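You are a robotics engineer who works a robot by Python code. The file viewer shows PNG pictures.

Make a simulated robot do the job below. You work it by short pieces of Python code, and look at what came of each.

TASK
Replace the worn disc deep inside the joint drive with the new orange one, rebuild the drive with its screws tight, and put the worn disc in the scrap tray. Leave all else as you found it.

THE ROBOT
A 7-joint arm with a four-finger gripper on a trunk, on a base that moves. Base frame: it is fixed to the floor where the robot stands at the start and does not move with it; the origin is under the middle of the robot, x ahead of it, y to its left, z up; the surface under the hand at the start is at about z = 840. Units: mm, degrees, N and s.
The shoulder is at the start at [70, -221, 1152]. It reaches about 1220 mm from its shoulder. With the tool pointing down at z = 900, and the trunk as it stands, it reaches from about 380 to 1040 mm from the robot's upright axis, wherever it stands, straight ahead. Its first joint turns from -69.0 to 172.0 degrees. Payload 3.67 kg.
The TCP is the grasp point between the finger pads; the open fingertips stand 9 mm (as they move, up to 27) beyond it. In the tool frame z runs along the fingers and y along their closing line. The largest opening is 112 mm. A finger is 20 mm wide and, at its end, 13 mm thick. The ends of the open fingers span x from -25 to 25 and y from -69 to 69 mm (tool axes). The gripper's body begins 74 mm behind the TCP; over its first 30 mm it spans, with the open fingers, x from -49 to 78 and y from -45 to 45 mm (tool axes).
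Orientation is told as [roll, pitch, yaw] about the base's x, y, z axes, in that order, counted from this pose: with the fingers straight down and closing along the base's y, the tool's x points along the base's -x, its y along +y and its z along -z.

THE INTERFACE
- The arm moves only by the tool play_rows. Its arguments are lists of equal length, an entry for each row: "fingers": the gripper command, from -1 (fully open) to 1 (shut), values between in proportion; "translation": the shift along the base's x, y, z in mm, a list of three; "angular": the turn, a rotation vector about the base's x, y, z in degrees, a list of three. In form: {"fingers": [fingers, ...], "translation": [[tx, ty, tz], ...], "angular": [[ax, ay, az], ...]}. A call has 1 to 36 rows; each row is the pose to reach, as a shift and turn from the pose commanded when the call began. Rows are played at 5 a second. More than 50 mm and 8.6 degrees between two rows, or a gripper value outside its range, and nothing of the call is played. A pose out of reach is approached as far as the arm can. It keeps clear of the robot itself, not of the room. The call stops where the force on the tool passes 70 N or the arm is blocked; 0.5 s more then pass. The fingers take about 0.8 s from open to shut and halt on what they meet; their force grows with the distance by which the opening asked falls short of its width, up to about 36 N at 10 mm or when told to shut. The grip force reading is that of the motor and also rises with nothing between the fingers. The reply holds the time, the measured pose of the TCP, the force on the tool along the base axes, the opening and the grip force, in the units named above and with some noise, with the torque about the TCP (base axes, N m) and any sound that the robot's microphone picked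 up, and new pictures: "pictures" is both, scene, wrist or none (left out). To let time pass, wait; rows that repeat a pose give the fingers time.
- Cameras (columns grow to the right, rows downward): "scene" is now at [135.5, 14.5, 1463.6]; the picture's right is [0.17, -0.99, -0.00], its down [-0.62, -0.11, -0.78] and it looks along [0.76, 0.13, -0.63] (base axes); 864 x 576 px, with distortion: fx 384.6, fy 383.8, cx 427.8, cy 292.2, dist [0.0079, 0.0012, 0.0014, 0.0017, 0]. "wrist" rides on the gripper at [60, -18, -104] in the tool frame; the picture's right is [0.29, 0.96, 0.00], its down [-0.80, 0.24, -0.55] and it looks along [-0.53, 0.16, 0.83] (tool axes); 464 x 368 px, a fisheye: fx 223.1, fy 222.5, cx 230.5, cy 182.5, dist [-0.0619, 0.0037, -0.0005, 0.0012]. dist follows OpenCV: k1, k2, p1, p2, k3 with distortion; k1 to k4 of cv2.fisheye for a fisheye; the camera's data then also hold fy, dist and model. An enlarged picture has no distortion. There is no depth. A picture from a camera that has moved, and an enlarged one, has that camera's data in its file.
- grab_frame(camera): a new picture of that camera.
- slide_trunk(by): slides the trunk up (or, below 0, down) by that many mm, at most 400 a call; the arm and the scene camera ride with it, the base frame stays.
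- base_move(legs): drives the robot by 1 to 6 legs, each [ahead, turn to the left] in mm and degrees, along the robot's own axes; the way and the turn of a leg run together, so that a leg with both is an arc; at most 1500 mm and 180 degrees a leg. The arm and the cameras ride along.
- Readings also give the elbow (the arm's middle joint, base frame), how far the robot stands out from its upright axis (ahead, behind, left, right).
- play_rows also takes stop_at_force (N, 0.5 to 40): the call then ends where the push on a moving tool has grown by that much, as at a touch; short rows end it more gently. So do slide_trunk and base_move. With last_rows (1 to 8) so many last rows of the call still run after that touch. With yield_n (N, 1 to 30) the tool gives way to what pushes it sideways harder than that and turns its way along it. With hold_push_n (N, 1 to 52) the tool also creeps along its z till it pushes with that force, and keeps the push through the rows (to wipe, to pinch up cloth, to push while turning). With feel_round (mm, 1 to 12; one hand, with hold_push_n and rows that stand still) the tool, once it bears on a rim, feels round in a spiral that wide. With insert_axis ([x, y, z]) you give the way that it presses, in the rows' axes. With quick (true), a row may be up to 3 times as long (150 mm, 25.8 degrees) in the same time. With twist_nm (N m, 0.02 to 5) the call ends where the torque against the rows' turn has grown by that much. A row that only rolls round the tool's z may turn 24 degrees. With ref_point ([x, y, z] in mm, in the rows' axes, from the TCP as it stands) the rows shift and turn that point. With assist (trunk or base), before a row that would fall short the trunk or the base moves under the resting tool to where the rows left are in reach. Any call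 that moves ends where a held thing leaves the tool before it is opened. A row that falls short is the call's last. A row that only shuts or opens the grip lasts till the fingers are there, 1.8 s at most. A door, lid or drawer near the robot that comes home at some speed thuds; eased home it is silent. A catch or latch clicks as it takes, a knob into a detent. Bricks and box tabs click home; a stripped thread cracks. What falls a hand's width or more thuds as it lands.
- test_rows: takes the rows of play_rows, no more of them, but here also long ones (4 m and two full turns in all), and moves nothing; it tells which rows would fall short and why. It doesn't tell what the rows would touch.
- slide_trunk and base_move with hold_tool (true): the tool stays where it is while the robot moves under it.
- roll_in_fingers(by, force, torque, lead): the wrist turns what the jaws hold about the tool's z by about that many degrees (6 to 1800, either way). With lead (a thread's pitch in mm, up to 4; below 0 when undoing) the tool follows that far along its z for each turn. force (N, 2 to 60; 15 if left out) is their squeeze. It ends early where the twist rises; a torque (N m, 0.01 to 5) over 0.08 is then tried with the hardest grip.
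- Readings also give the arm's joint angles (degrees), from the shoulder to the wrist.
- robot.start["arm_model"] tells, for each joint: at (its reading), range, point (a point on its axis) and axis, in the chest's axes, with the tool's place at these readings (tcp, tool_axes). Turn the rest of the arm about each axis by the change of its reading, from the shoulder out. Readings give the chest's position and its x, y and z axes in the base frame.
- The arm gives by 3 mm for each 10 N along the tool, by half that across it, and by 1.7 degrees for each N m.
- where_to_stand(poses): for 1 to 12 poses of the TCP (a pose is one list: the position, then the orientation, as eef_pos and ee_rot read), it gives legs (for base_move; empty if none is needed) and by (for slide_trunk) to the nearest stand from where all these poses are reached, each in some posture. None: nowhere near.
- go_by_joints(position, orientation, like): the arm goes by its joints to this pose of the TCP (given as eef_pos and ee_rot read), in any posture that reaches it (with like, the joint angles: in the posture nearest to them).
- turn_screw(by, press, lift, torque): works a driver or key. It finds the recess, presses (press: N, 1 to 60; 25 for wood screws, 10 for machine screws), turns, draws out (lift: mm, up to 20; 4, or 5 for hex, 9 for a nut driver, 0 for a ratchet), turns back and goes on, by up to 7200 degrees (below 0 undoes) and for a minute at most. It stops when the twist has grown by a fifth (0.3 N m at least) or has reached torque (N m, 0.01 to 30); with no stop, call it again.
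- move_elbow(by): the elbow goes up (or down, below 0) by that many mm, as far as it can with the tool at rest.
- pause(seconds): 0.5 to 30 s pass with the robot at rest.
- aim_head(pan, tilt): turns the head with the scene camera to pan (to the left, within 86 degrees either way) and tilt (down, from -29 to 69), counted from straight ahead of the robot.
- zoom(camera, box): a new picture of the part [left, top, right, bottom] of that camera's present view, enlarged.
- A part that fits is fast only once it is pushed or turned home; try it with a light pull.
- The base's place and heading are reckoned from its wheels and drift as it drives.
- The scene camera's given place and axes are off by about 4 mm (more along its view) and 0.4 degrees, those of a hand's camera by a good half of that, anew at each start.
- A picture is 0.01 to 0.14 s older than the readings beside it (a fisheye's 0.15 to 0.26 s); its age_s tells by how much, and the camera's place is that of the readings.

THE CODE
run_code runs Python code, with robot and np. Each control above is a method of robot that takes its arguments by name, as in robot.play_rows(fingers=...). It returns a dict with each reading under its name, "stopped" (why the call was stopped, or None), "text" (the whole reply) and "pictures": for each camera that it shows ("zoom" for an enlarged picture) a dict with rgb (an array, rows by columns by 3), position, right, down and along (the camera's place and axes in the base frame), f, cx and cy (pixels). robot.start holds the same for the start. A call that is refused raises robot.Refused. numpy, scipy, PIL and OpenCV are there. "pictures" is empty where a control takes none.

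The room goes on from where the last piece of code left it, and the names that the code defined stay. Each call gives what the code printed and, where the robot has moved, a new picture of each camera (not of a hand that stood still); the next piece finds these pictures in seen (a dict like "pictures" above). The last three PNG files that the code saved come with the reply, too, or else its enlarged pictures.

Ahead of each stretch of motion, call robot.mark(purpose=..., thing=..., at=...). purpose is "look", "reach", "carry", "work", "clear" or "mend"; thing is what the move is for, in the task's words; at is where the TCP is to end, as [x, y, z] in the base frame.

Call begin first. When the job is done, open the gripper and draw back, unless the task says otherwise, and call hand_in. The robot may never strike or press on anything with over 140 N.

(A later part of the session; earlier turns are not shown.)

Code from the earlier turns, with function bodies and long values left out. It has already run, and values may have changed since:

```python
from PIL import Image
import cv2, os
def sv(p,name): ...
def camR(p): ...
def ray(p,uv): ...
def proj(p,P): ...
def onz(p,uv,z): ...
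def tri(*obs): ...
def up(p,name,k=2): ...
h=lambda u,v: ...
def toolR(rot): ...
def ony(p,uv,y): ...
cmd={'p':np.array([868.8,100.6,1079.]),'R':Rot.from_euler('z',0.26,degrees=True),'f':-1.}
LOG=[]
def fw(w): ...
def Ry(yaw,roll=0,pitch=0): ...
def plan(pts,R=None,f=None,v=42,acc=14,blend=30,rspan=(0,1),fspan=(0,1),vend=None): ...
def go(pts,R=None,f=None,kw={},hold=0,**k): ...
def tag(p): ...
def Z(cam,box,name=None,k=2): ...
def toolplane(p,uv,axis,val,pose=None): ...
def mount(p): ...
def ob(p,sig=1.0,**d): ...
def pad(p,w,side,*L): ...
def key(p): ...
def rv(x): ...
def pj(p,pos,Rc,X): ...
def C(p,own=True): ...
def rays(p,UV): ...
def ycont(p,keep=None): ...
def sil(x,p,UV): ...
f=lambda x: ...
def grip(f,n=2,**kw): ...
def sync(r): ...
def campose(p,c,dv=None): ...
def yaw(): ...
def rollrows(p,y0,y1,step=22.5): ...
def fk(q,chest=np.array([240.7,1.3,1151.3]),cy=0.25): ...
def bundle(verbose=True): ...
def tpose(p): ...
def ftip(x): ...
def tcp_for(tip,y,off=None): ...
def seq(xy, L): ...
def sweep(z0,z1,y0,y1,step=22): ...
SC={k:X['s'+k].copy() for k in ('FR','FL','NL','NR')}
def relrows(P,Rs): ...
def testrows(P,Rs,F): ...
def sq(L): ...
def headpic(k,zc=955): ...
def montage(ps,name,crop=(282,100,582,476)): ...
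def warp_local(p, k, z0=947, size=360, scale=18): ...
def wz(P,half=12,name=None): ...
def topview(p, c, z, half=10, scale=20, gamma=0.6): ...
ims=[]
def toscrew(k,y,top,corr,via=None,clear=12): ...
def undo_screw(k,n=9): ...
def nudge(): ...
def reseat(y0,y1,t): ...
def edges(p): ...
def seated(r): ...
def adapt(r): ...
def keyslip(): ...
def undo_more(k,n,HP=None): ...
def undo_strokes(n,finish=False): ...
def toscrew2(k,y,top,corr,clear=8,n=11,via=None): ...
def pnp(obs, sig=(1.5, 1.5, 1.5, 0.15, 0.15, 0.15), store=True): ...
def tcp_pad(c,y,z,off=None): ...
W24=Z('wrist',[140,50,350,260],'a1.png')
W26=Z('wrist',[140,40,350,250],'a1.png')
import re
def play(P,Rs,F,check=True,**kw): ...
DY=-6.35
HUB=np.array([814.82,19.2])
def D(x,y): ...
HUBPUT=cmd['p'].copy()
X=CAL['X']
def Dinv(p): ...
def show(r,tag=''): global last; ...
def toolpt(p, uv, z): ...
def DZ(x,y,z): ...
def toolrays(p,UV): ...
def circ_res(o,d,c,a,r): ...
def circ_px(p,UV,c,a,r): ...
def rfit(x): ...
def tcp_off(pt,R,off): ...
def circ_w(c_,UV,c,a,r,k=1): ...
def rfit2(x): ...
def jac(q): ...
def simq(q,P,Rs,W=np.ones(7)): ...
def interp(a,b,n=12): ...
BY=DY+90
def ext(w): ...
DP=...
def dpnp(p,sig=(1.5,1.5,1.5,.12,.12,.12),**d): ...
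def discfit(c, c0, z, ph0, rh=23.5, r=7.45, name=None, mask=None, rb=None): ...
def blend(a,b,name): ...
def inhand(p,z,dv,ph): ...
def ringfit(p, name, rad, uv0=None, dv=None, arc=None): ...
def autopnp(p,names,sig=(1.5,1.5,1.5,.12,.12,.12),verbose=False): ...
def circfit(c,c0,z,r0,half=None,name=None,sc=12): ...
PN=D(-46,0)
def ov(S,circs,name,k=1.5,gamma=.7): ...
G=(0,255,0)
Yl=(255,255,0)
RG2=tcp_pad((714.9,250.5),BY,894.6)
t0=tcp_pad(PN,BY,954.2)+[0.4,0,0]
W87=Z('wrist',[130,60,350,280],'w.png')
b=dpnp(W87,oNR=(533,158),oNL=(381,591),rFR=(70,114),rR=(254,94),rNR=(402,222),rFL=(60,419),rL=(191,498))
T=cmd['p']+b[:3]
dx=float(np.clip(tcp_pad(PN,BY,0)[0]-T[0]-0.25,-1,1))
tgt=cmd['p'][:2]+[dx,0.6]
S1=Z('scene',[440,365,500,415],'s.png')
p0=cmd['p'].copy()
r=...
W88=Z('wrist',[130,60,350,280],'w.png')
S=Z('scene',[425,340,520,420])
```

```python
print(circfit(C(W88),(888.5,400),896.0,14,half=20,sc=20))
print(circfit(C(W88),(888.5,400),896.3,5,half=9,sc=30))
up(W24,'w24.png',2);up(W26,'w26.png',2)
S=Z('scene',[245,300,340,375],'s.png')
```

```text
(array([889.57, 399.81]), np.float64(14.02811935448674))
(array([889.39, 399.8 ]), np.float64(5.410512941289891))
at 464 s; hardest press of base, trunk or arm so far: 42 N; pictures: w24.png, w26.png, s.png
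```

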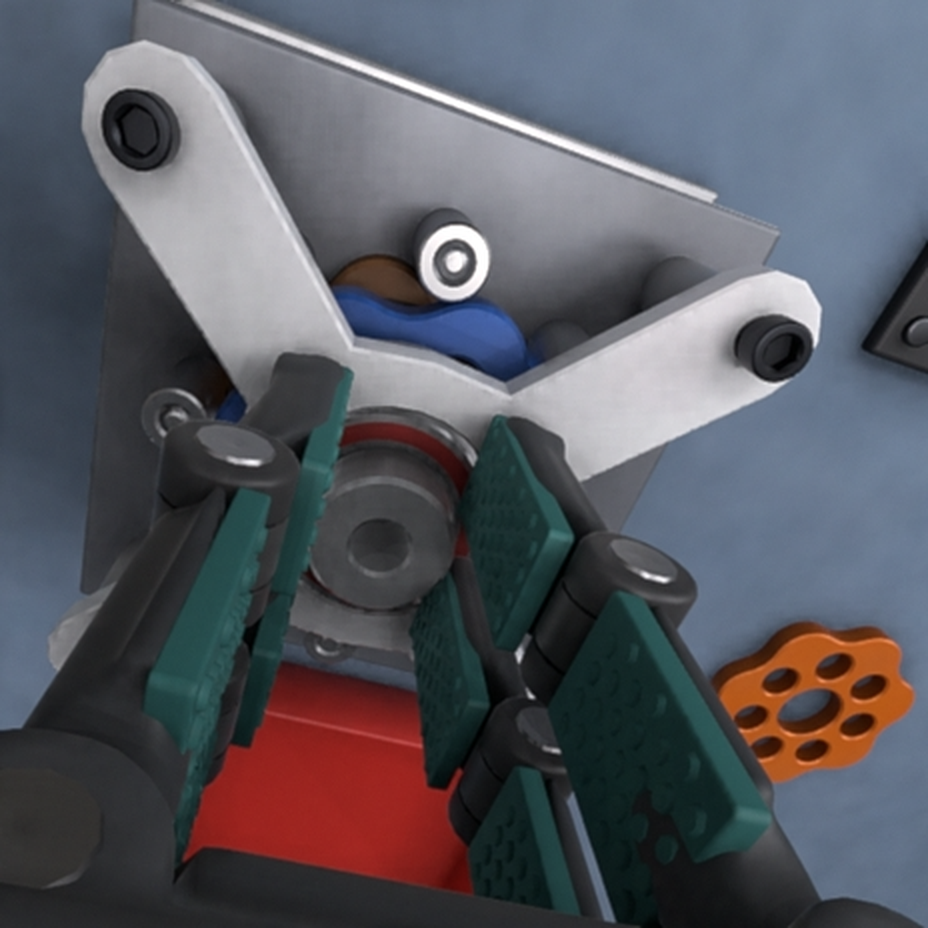

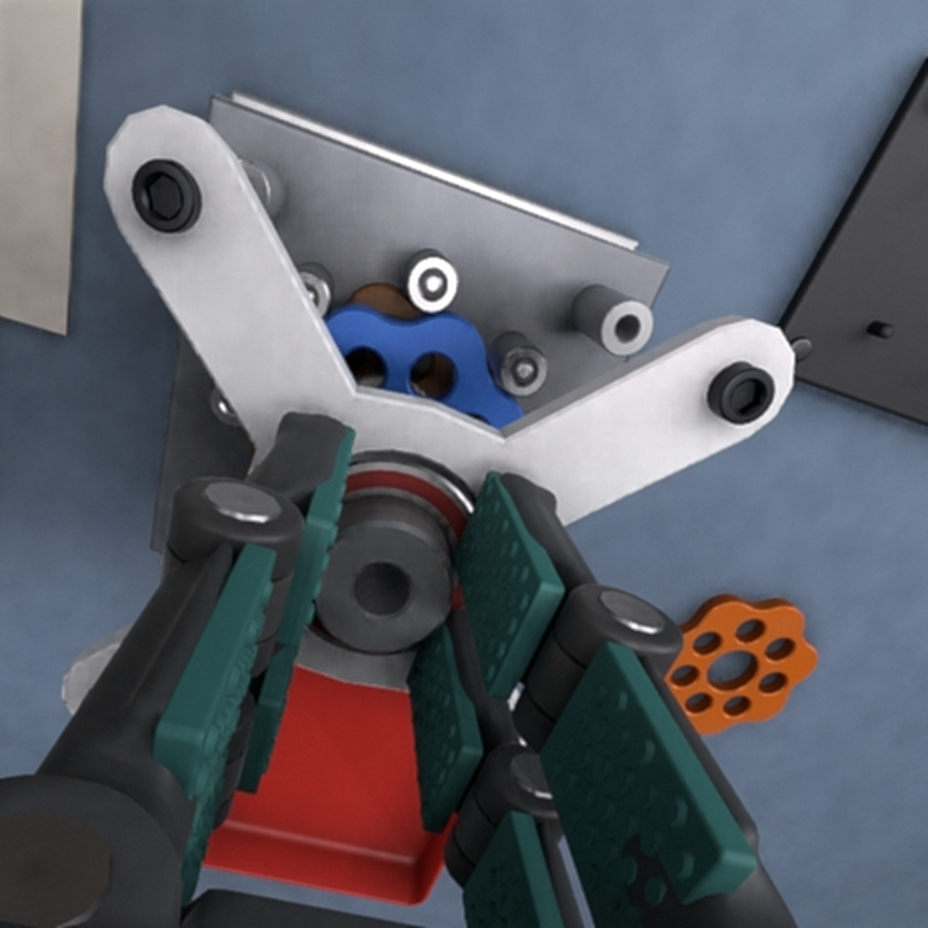

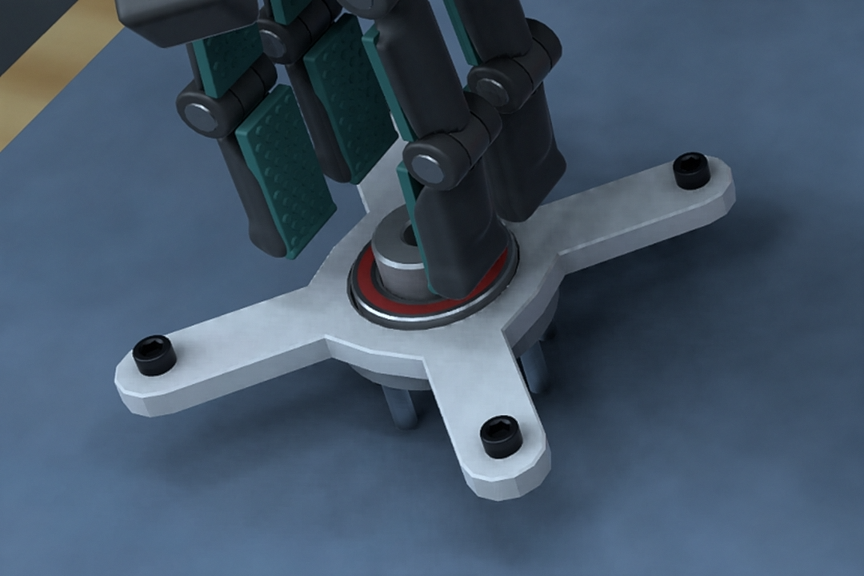

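```python
HC=np.array([889.5,399.8])
Wf=Z('wrist',[150,20,350,220])
cS=C(S)
rel={k:SC[k]-HUB for k in SC} if isinstance(SC,dict) else None
print(rel)
ims=[]
for k_,v in rel.items():
    c0=HC+v[:2]
    for cam_,c_ in (('s',cS),('w',C(Wf))):
        if cam_=='w' and k_[0]=='F': ims.append(np.zeros((360,360,3),np.uint8));continue
        im=topview(c_,c0,887.5,half=12,scale=15,gamma=.55);cv2.circle(im,(180,180),75,(0,255,0),1);cv2.putText(im,k_,(5,20),0,.7,(255,255,0),2);ims.append(im)
Image.fromarray(np.vstack([np.hstack(ims[0::2]),np.hstack(ims[1::2])])).save('f.png')
ov(S,[((HC[0]+23.5*np.cos(a),HC[1]+23.5*np.sin(a),841),3,G) for a in np.radians(DY-90+np.arange(7)*360/7)]+[((*HC,896),14,Yl)],'f2.png')
print(onz(cS,(690,163),887.5),onz(cS,(153,348),887.5),onz(cS,(501,429),887.5))
```

```text
Traceback (most recent call last):
  File "code153", line 4, in <module>
    rel={k:SC[k]-HUB for k in SC} if isinstance(SC,dict) else None
           ~~~~~^~~~
ValueError: operands could not be broadcast together with shapes (3,) (2,)
at 464 s; hardest press of base, trunk or arm so far: 42 N; pictures: 765_zoom.png
```

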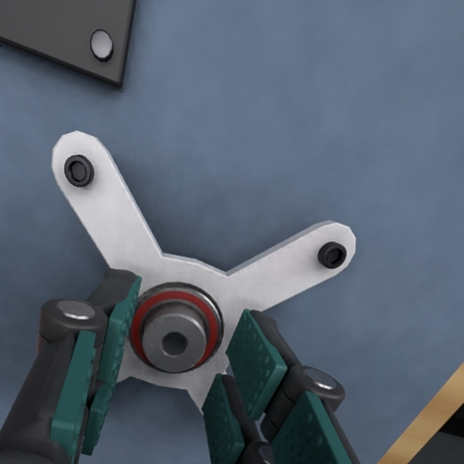

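```python
print(SC)
rel={k:np.array(SC[k])[:2]-HUB for k in SC}
ims=[]
for k_,v in rel.items():
    c0=HC+v[:2]
    for cam_,c_ in (('s',cS),('w',C(Wf))):
        if cam_=='w' and k_[0]=='F': ims.append(np.zeros((360,360,3),np.uint8));continue
        im=topview(c_,c0,887.5,half=12,scale=15,gamma=.55);cv2.circle(im,(180,180),75,(0,255,0),1);cv2.putText(im,k_,(5,20),0,.7,(255,255,0),2);ims.append(im)
Image.fromarray(np.vstack([np.hstack(ims[0::2]),np.hstack(ims[1::2])])).save('f.png')
ov(S,[((HC[0]+23.5*np.cos(a),HC[1]+23.5*np.sin(a),841),3,G) for a in np.radians(DY-90+np.arange(7)*360/7)]+[((*HC,896),14,Yl)],'f2.png')
```

```text
{'FR': array([860.71, -38.16, 953.5 ]), 'FL': array([872.35,  65.17, 952.85]), 'NL': array([769.04,  76.7 , 953.01]), 'NR': array([757.42, -26.84, 953.14])}
at 464 s; hardest press of base, trunk or arm so far: 42 N; pictures: f.png, f2.png
```

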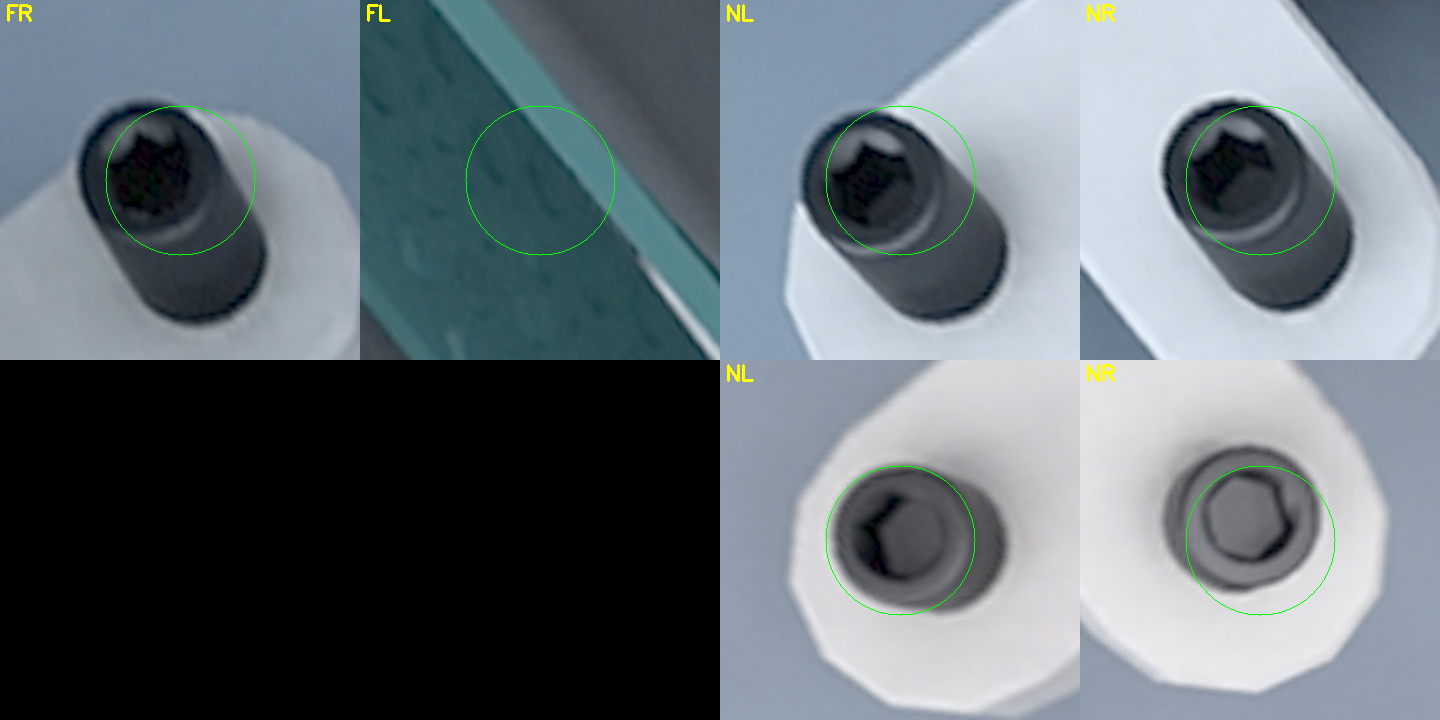

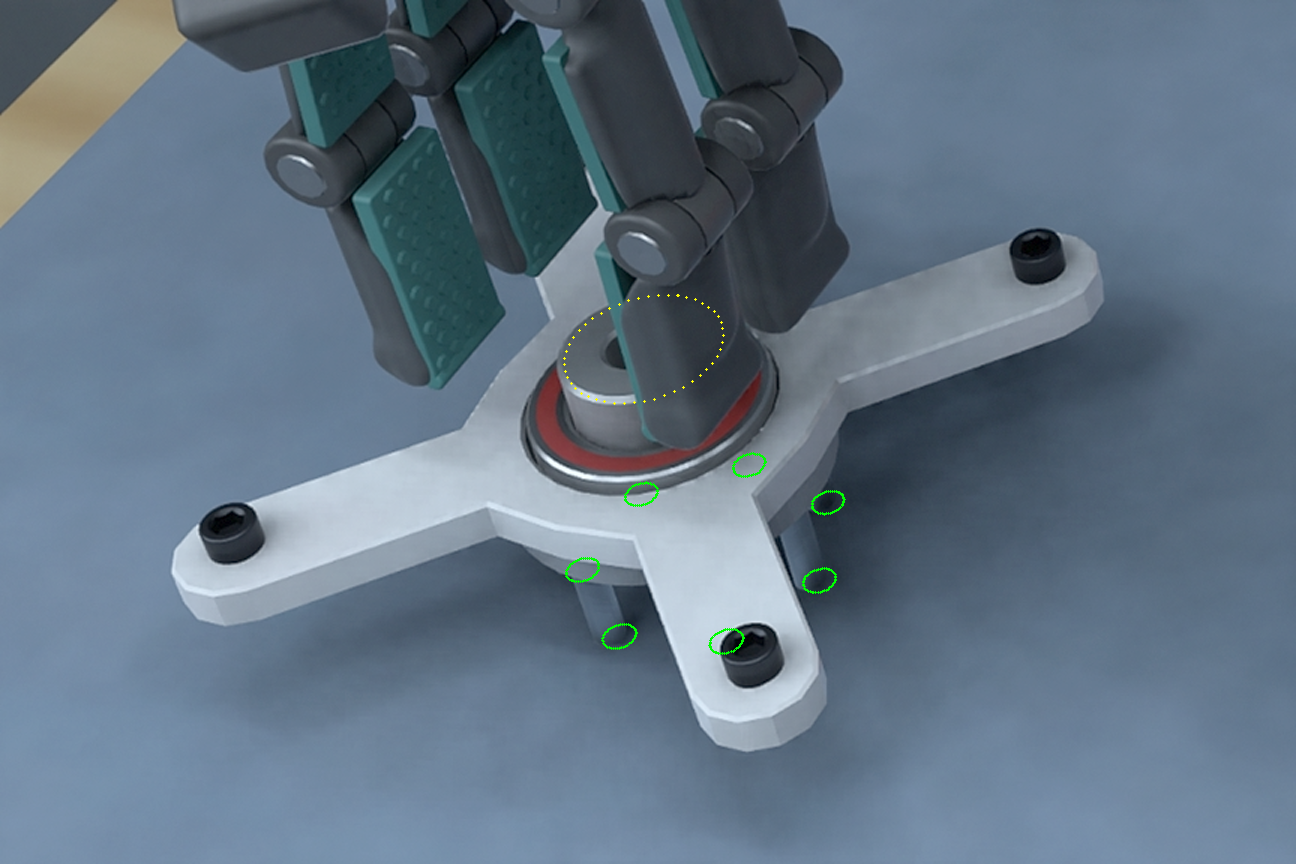

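```python
HGP=tcp_pad(HC,-6.5,912.8);print(HGP)
r=go([HGP],v=9,acc=5,kw=dict(stop_at_force=4))
r=grip(1,4)
W89=Z('wrist',[130,30,350,250],'w0.png')
t0=tcp_pad(HUB,-6.7,975.5)+[0.4,-0.1,0];print(t0)
robot.mark(purpose='carry',thing='hub with bearing and cross',at=t0.tolist())
r=go([(HGP[0],HGP[1],990),(860,250,1044),(t0[0],t0[1],1044),(t0[0],t0[1],1010)],R=Ry(-6.7),v=30,acc=6,blend=[50,50,24],hold=3)
W90=Z('wrist',[130,30,350,250],'w.png')
S=Z('scene',[410,320,535,430],'s.png')
```

```text
[889.09 399.75 912.8 ]
t 464.7 cmd [889.09 399.75 912.8 ] [ 0.   0.  -6.5] err [0.31 0.55 0.  ] rot [0.1, 0.2, -6.6] F [-0.3, 0.2, -0.3] M [-0.03, 0.03, -0.01] w 39.9 g 0.0 q1,6,7 [116.3, -61.0, 81.0] elbow [748.7, -10.4, 1345.2]
t 465.9 cmd [889.09 399.75 912.8 ] [ 0.   0.  -6.5] err [0.61 0.55 0.  ] rot [0.1, 0.2, -6.6] F [0.3, 0.6, 0.3] M [0.0, 0.02, -0.02] w 25.9 g 36.2 q1,6,7 [116.3, -61.0, 81.0] elbow [748.7, -10.4, 1345.2]
   | mean force: [0.34, 0.38, -0.16]
[814.81  19.05 975.5 ]
t 471.0 cmd [ 814.81   19.05 1010.  ] [ 0.   0.  -6.7] err [-0.91  0.15 -0.4 ] rot [0.0, 0.0, -6.6] F [0.1, 0.0, -3.9] M [0.01, -0.01, -0.01] w 25.9 g 35.6 q1,6,7 [135.9, -54.5, 81.2] elbow [679.7, -357.4, 1493.1]
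   | mean force: [0.18, -0.24, -3.68]
at 471 s; hardest press of base, trunk or arm so far: 42 N; pictures: scene, wrist, w0.png, w.png, s.png
```

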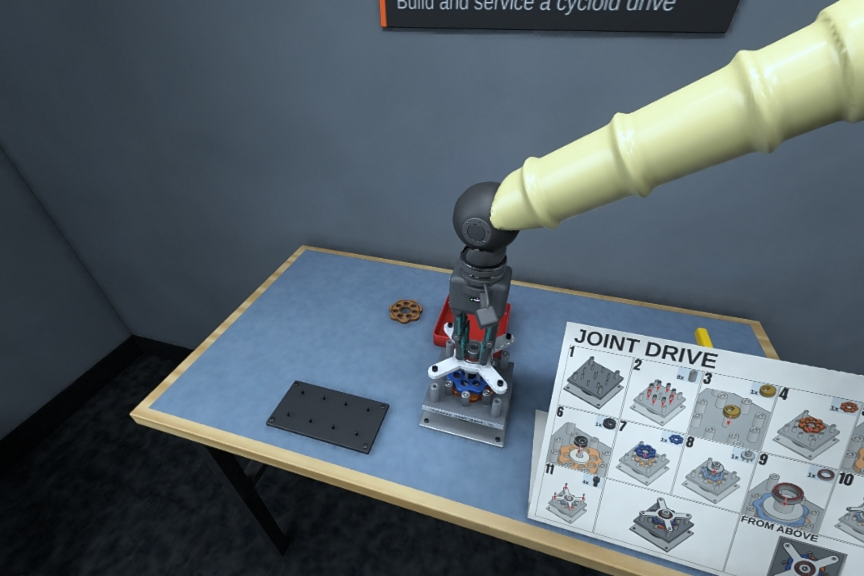

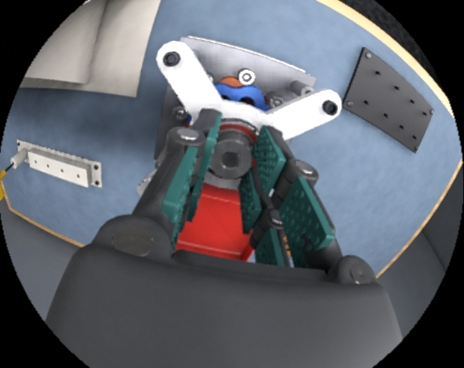

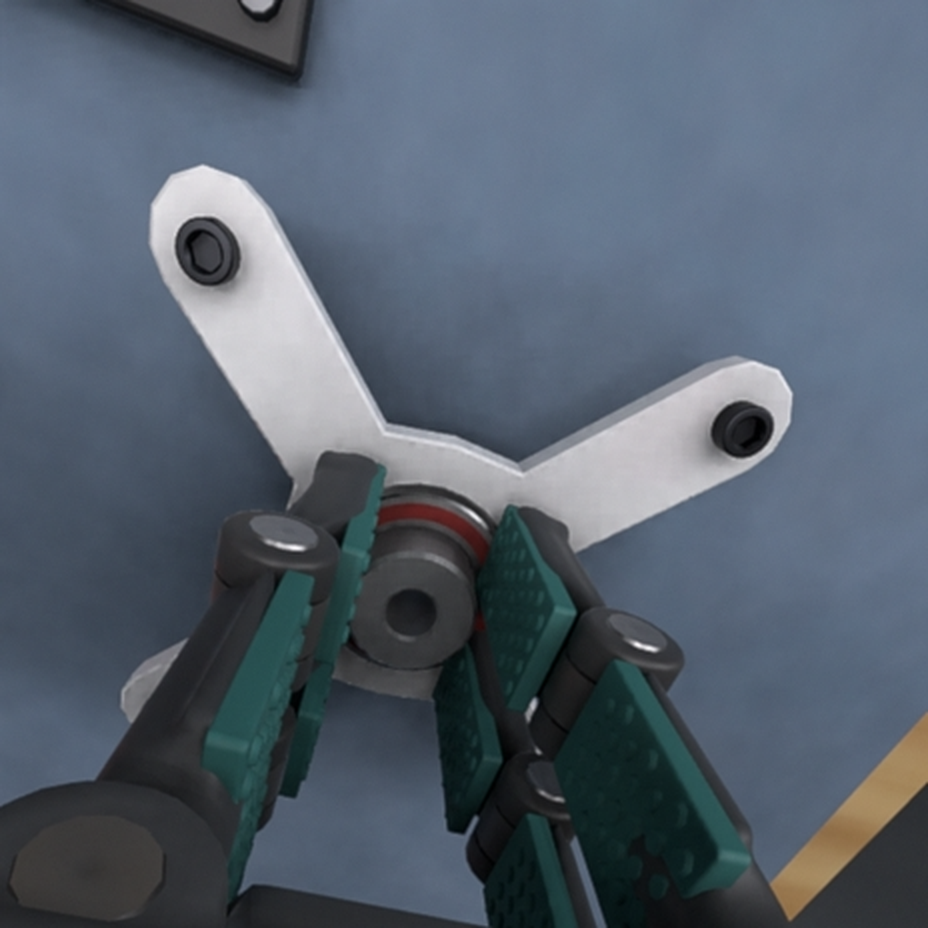

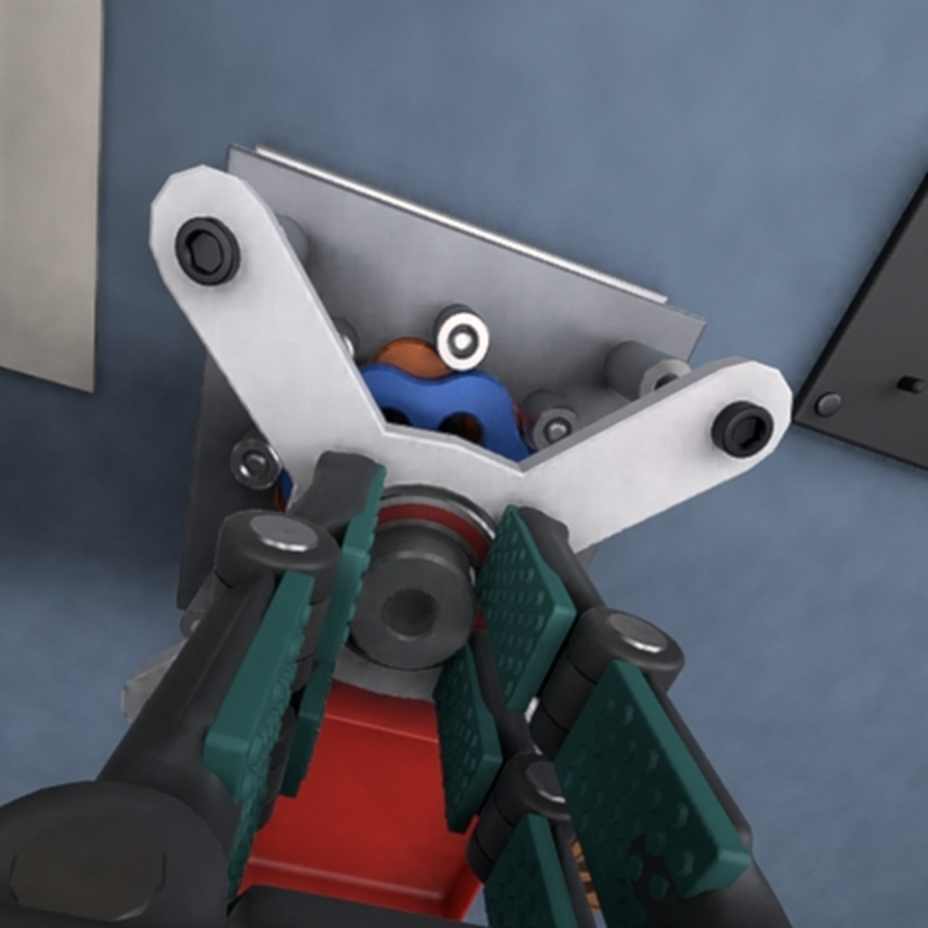

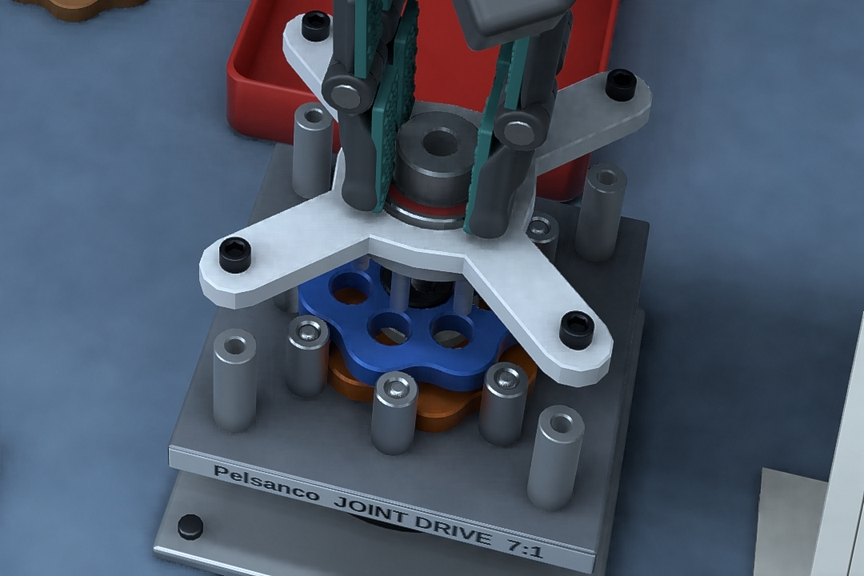

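```python
print({k:np.round(v,1) for k,v in X.items() if k.startswith('pl')})
b=dpnp(W90,rN=(462,341),rR=(255,464),rNL=(556,428),plNL=(706,320));T=cmd['p']+b[:3];print(T)
c=C(W90)
for dz in (-16,-17): print(dz,circfit(c,HUB,T[2]+dz,5.4,half=9,sc=30),HUB)
for k_,uv in (('NR',(205,251)),('NL',(747,428))): print(k_,onz(c,h(*uv),T[2]-24.3)[:2]-SC[k_][:2])
S=Z('scene',[425,335,520,420])
zt=1009.8
ov(S,[((HUB[0]+23.5*np.cos(a),HUB[1]+23.5*np.sin(a),zt-72),3,G) for a in np.radians(DY-90+np.arange(7)*360/7)]+[((*HUB,zt-16.5),14,Yl),((*HUB,zt-16.5),5.4,Yl)]+[((*SC[k_][:2],zt-24.3),5,G) for k_ in SC]+[(DP[k_],7,(255,0,0)) for k_ in ('oNL','oNR','oFR','oFL')],'f.png')
```

```text
{'plNL': array([754.2,  95.8, 899.3])}
pnp [-0.55  0.25 -0.5   0.02 -0.01 -0.12] rms px 0.49284954601269304
[ 814.26   19.3  1009.5 ]
-16 (array([814.64,  18.83]), np.float64(5.614085123112918)) [814.82  19.2 ]
-17 (array([815.16,  18.93]), np.float64(5.666234810606603)) [814.82  19.2 ]
NR [1.08 1.09]
NL [-0.14 -0.78]
at 471 s; hardest press of base, trunk or arm so far: 42 N; pictures: f.png
```

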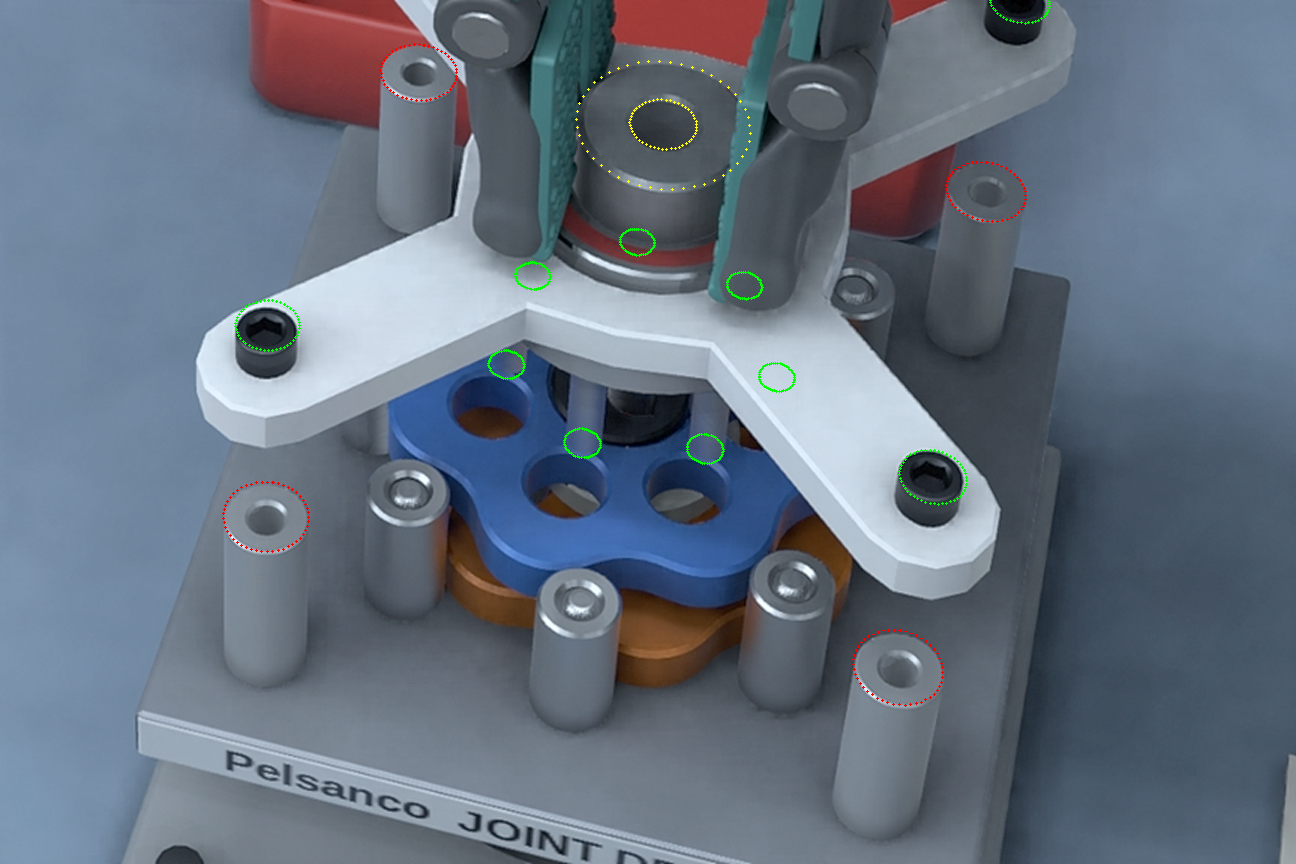

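```python
tgt=cmd['p'][:2]+[-0.1,0.25]
r=go([(tgt[0],tgt[1],1008),(tgt[0],tgt[1],974.0)],R=Ry(-6.95),rspan=(0,.2),v=3.5,acc=1.5,blend=1,kw=dict(stop_at_force=9))
r=robot.pause(seconds=0.5);show(r)
W91=Z('wrist',[130,30,350,250],'w.png')
S=Z('scene',[410,330,535,430])
ov(S,[((*HUB,959),14,Yl)]+[((*SC[k_][:2],957),5,G) for k_ in SC],'s.png')
```

```text
t 474.1 cmd [814.71  19.3  974.  ] [ 0.    0.   -6.95] err [1.29 0.5  1.3 ] rot [0.1, 0.1, -7.1] F [0.5, -0.2, -1.1] M [0.03, -0.01, -0.02] w 25.9 g 35.8 q1,6,7 [134.0, -51.3, 83.2] elbow [692.4, -349.9, 1483.6]
t 474.7 cmd [814.71  19.3  974.  ] [ 0.    0.   -6.95] err [1.29 0.4  1.3 ] rot [-0.1, 0.1, -7.2] F [-0.8, 0.4, -1.4] M [0.04, 0.08, -0.01] w 25.9 g 35.9 q1,6,7 [133.9, -51.3, 83.2] elbow [692.4, -349.9, 1483.6]
   | mean force: [-0.51, 0.11, -1.14]
at 475 s; hardest press of base, trunk or arm so far: 42 N; pictures: scene, wrist, w.png, s.png
```

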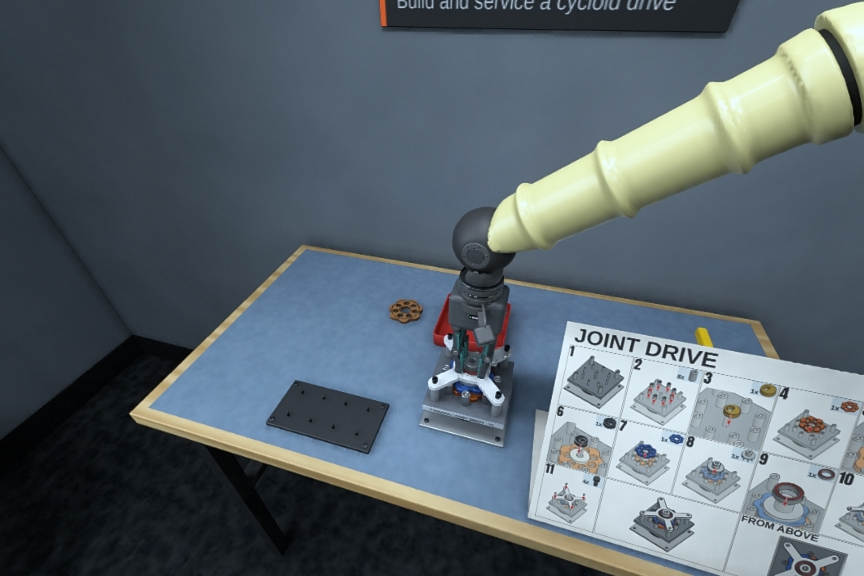

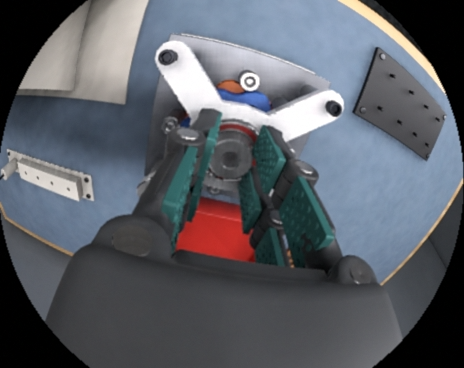

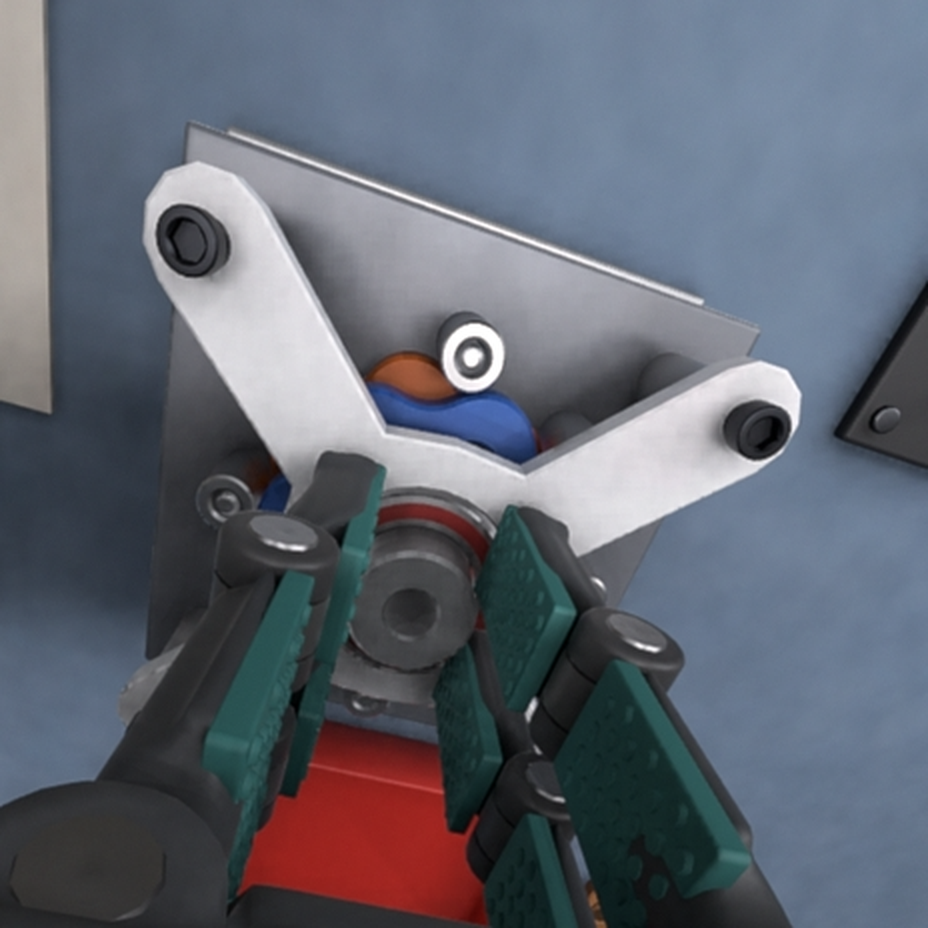

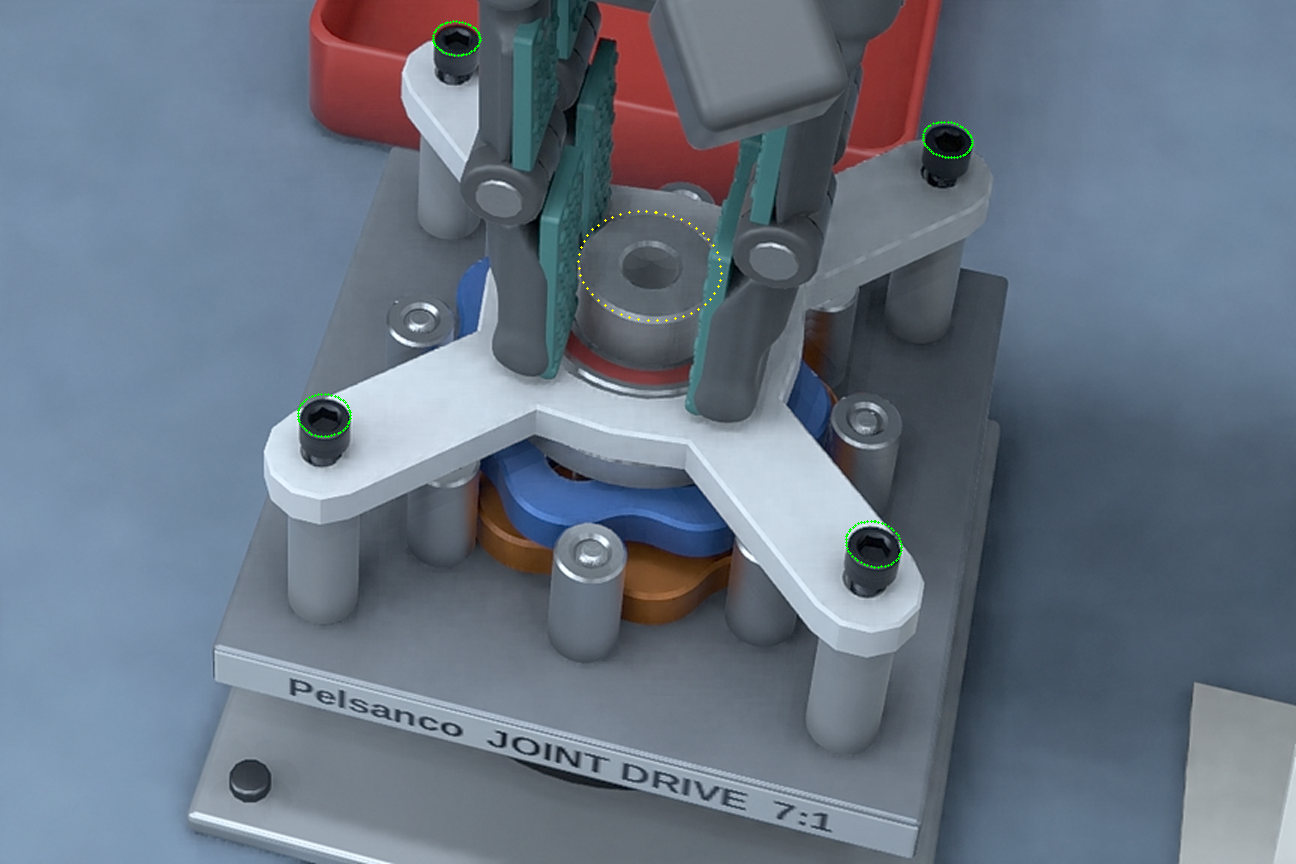

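```python
robot.mark(purpose='work',thing='hub with bearing and cross',at=[tgt[0],tgt[1],972.5])
p0=cmd['p'].copy()
r=play([p0+[0,0,-.8],p0+[0,0,-1.6],p0+[0,0,-1.6],p0+[0,0,-1.6]],[cmd['R']]*4,[1]*4)
W92=Z('wrist',[130,30,350,250],'w.png')
b=dpnp(W92,rN=(471,357),rR=(224,502),plNL=(760,328));print(cmd['p']+b[:3])
S=Z('scene',[410,330,535,430])
ov(S,[((*HUB,959),14,Yl)]+[((*SC[k_][:2],957),5,G) for k_ in SC],'s.png')
```

```text
t 475.5 cmd [814.71  19.3  972.4 ] [ 0.    0.   -6.95] err [0.89 0.2  2.8 ] rot [0.1, -0.1, -7.2] F [1.2, 0.4, 3.0] M [0.05, 0.0, 0.02] w 25.9 g 35.6 q1,6,7 [134.0, -51.1, 83.3] elbow [692.4, -349.9, 1483.6]
   | mean force: [0.96, 0.98, 2.88]
pnp [ 0.16  0.39  1.45  0.03 -0.03 -0.1 ] rms px 0.3309909919240153
[814.87  19.69 973.85]
at 476 s; hardest press of base, trunk or arm so far: 42 N; pictures: scene, wrist, w.png, s.png
```

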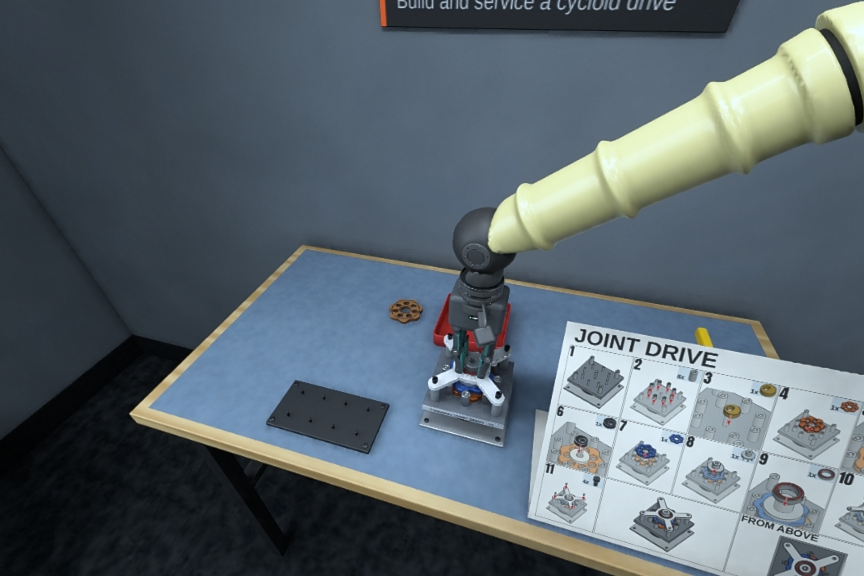

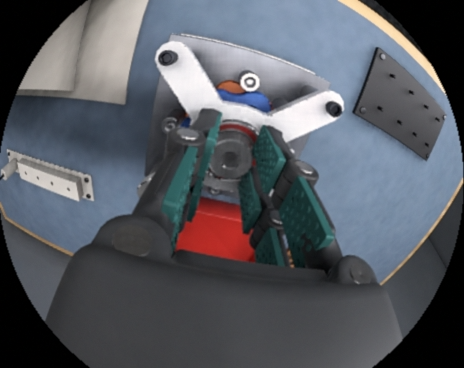

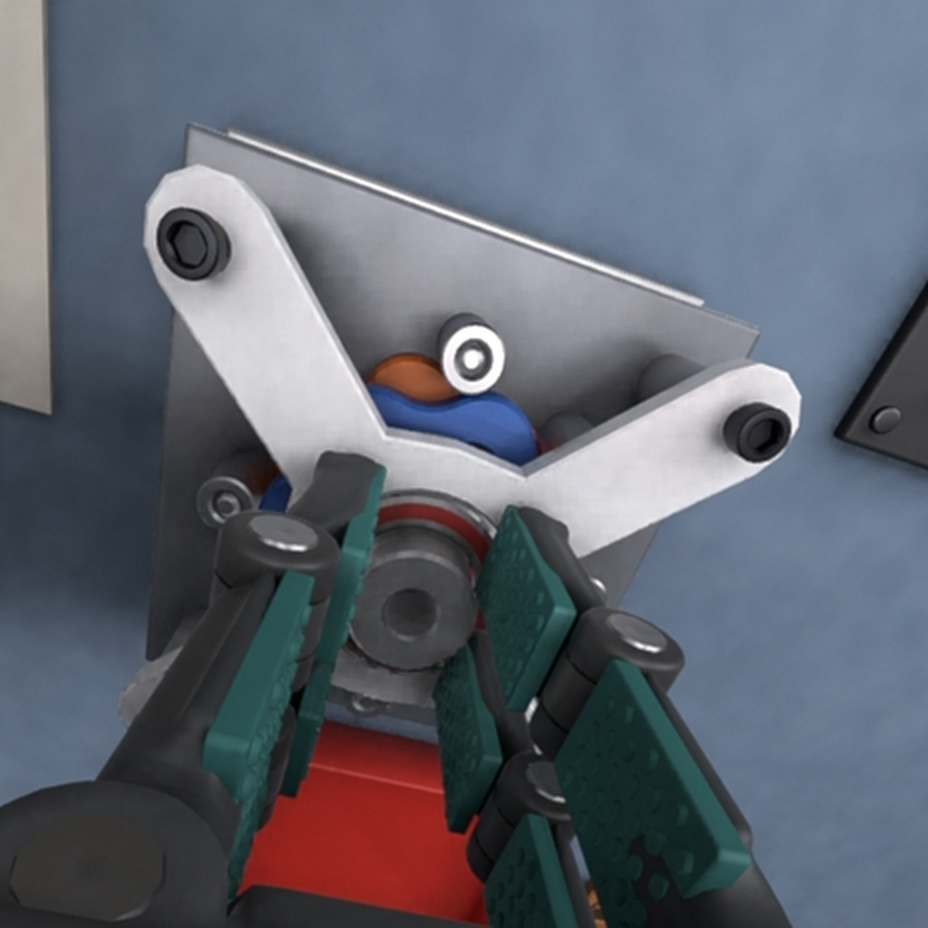

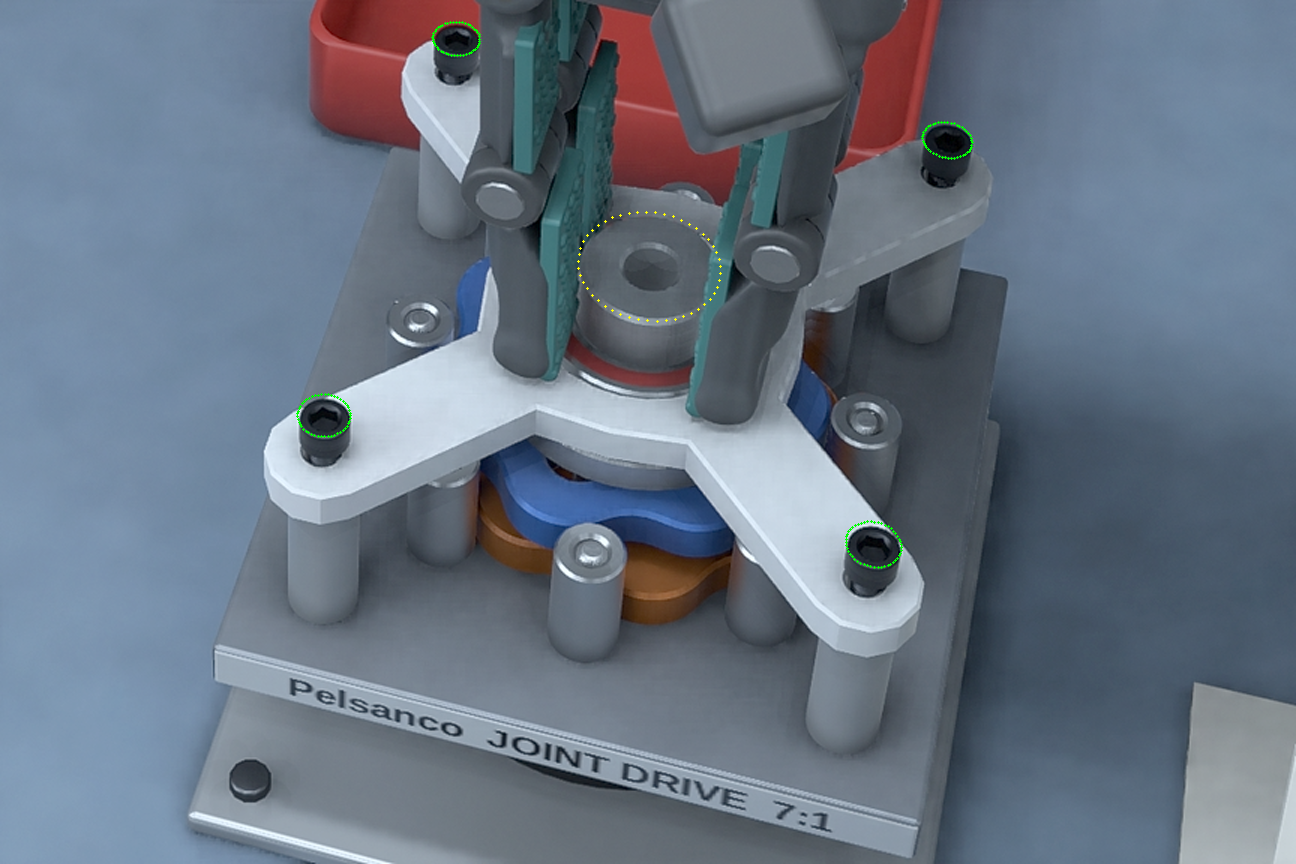

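```python
for i,l in enumerate(LOG):
    if i<16 or l[0][1]<-90 or (i>0 and LOG[i-1][0][1]<-90) or (i+1<len(LOG) and LOG[i+1][0][1]<-90): print(i,l[0],l[1],l[2],l[4],l[5])
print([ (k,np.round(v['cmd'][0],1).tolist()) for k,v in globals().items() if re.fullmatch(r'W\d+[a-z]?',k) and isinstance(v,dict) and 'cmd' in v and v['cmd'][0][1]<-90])
S=Z('scene',[660,300,760,380],'s.png')
print({k:np.round(X[k],1) for k in X if k[0] in 'ht'})
```

```text
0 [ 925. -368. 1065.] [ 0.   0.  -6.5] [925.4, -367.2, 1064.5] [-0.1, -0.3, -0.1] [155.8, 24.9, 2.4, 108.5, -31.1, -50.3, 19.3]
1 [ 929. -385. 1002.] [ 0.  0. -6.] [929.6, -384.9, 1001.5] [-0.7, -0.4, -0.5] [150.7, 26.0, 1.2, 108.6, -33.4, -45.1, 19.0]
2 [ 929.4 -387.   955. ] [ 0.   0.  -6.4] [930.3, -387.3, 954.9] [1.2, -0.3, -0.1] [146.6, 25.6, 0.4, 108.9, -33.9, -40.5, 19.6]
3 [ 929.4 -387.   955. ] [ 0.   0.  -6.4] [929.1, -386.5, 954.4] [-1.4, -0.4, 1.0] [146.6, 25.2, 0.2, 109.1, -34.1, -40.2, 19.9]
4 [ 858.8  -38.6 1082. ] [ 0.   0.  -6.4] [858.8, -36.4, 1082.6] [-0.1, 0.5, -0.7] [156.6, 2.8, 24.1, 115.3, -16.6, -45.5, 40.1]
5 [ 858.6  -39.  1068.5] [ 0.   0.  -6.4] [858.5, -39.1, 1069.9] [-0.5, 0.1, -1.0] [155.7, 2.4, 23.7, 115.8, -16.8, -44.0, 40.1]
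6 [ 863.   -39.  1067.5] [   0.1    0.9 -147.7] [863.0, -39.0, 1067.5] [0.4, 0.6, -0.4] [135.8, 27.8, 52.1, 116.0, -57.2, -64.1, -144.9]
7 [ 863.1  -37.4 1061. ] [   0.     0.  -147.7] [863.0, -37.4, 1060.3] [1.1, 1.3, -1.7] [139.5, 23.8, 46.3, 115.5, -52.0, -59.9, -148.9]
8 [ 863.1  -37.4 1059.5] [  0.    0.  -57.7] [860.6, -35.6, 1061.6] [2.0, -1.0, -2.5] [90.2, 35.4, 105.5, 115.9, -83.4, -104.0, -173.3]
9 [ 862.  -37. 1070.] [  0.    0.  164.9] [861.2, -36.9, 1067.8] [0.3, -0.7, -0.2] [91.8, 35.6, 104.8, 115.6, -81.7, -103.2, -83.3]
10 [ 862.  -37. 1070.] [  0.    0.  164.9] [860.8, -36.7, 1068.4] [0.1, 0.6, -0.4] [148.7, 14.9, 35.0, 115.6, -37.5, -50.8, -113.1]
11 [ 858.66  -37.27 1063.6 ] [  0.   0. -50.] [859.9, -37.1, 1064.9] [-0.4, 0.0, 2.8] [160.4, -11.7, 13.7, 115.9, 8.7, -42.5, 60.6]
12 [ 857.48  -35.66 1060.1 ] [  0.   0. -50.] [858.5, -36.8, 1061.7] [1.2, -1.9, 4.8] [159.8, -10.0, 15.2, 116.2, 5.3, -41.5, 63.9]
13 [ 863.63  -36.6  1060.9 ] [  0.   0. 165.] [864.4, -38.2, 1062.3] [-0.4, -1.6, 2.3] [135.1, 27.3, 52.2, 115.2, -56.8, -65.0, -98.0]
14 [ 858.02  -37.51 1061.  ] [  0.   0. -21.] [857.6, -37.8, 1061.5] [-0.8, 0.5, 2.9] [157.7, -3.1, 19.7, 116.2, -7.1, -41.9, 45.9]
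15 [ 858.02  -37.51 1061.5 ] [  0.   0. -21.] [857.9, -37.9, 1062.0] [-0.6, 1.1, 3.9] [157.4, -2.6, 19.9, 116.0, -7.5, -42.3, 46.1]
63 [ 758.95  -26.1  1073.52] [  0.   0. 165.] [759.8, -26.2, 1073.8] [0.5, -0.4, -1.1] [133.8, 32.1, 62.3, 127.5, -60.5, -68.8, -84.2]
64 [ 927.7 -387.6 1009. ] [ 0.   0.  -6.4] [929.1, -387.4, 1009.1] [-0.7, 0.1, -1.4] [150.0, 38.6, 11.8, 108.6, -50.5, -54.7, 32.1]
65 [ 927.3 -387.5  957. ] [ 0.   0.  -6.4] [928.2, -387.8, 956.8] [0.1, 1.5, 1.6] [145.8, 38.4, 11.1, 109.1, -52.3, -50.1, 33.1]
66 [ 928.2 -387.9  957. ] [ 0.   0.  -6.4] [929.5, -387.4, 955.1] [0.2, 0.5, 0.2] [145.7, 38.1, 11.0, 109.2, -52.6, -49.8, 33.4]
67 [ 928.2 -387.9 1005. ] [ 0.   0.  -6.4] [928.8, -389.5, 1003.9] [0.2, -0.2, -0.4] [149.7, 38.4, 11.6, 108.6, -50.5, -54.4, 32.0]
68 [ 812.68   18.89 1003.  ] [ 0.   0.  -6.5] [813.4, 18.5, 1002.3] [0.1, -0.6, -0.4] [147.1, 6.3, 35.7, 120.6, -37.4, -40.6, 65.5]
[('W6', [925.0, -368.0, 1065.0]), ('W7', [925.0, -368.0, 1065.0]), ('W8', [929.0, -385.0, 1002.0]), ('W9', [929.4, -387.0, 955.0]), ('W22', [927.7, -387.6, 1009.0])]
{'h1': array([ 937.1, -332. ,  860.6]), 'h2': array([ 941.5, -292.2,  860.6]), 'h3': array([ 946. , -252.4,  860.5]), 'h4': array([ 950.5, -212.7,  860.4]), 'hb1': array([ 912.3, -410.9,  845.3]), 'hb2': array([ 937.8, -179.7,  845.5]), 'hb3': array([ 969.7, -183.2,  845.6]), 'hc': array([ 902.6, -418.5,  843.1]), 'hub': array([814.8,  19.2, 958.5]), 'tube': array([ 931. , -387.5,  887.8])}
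at 476 s; hardest press of base, trunk or arm so far: 42 N; pictures: s.png
```

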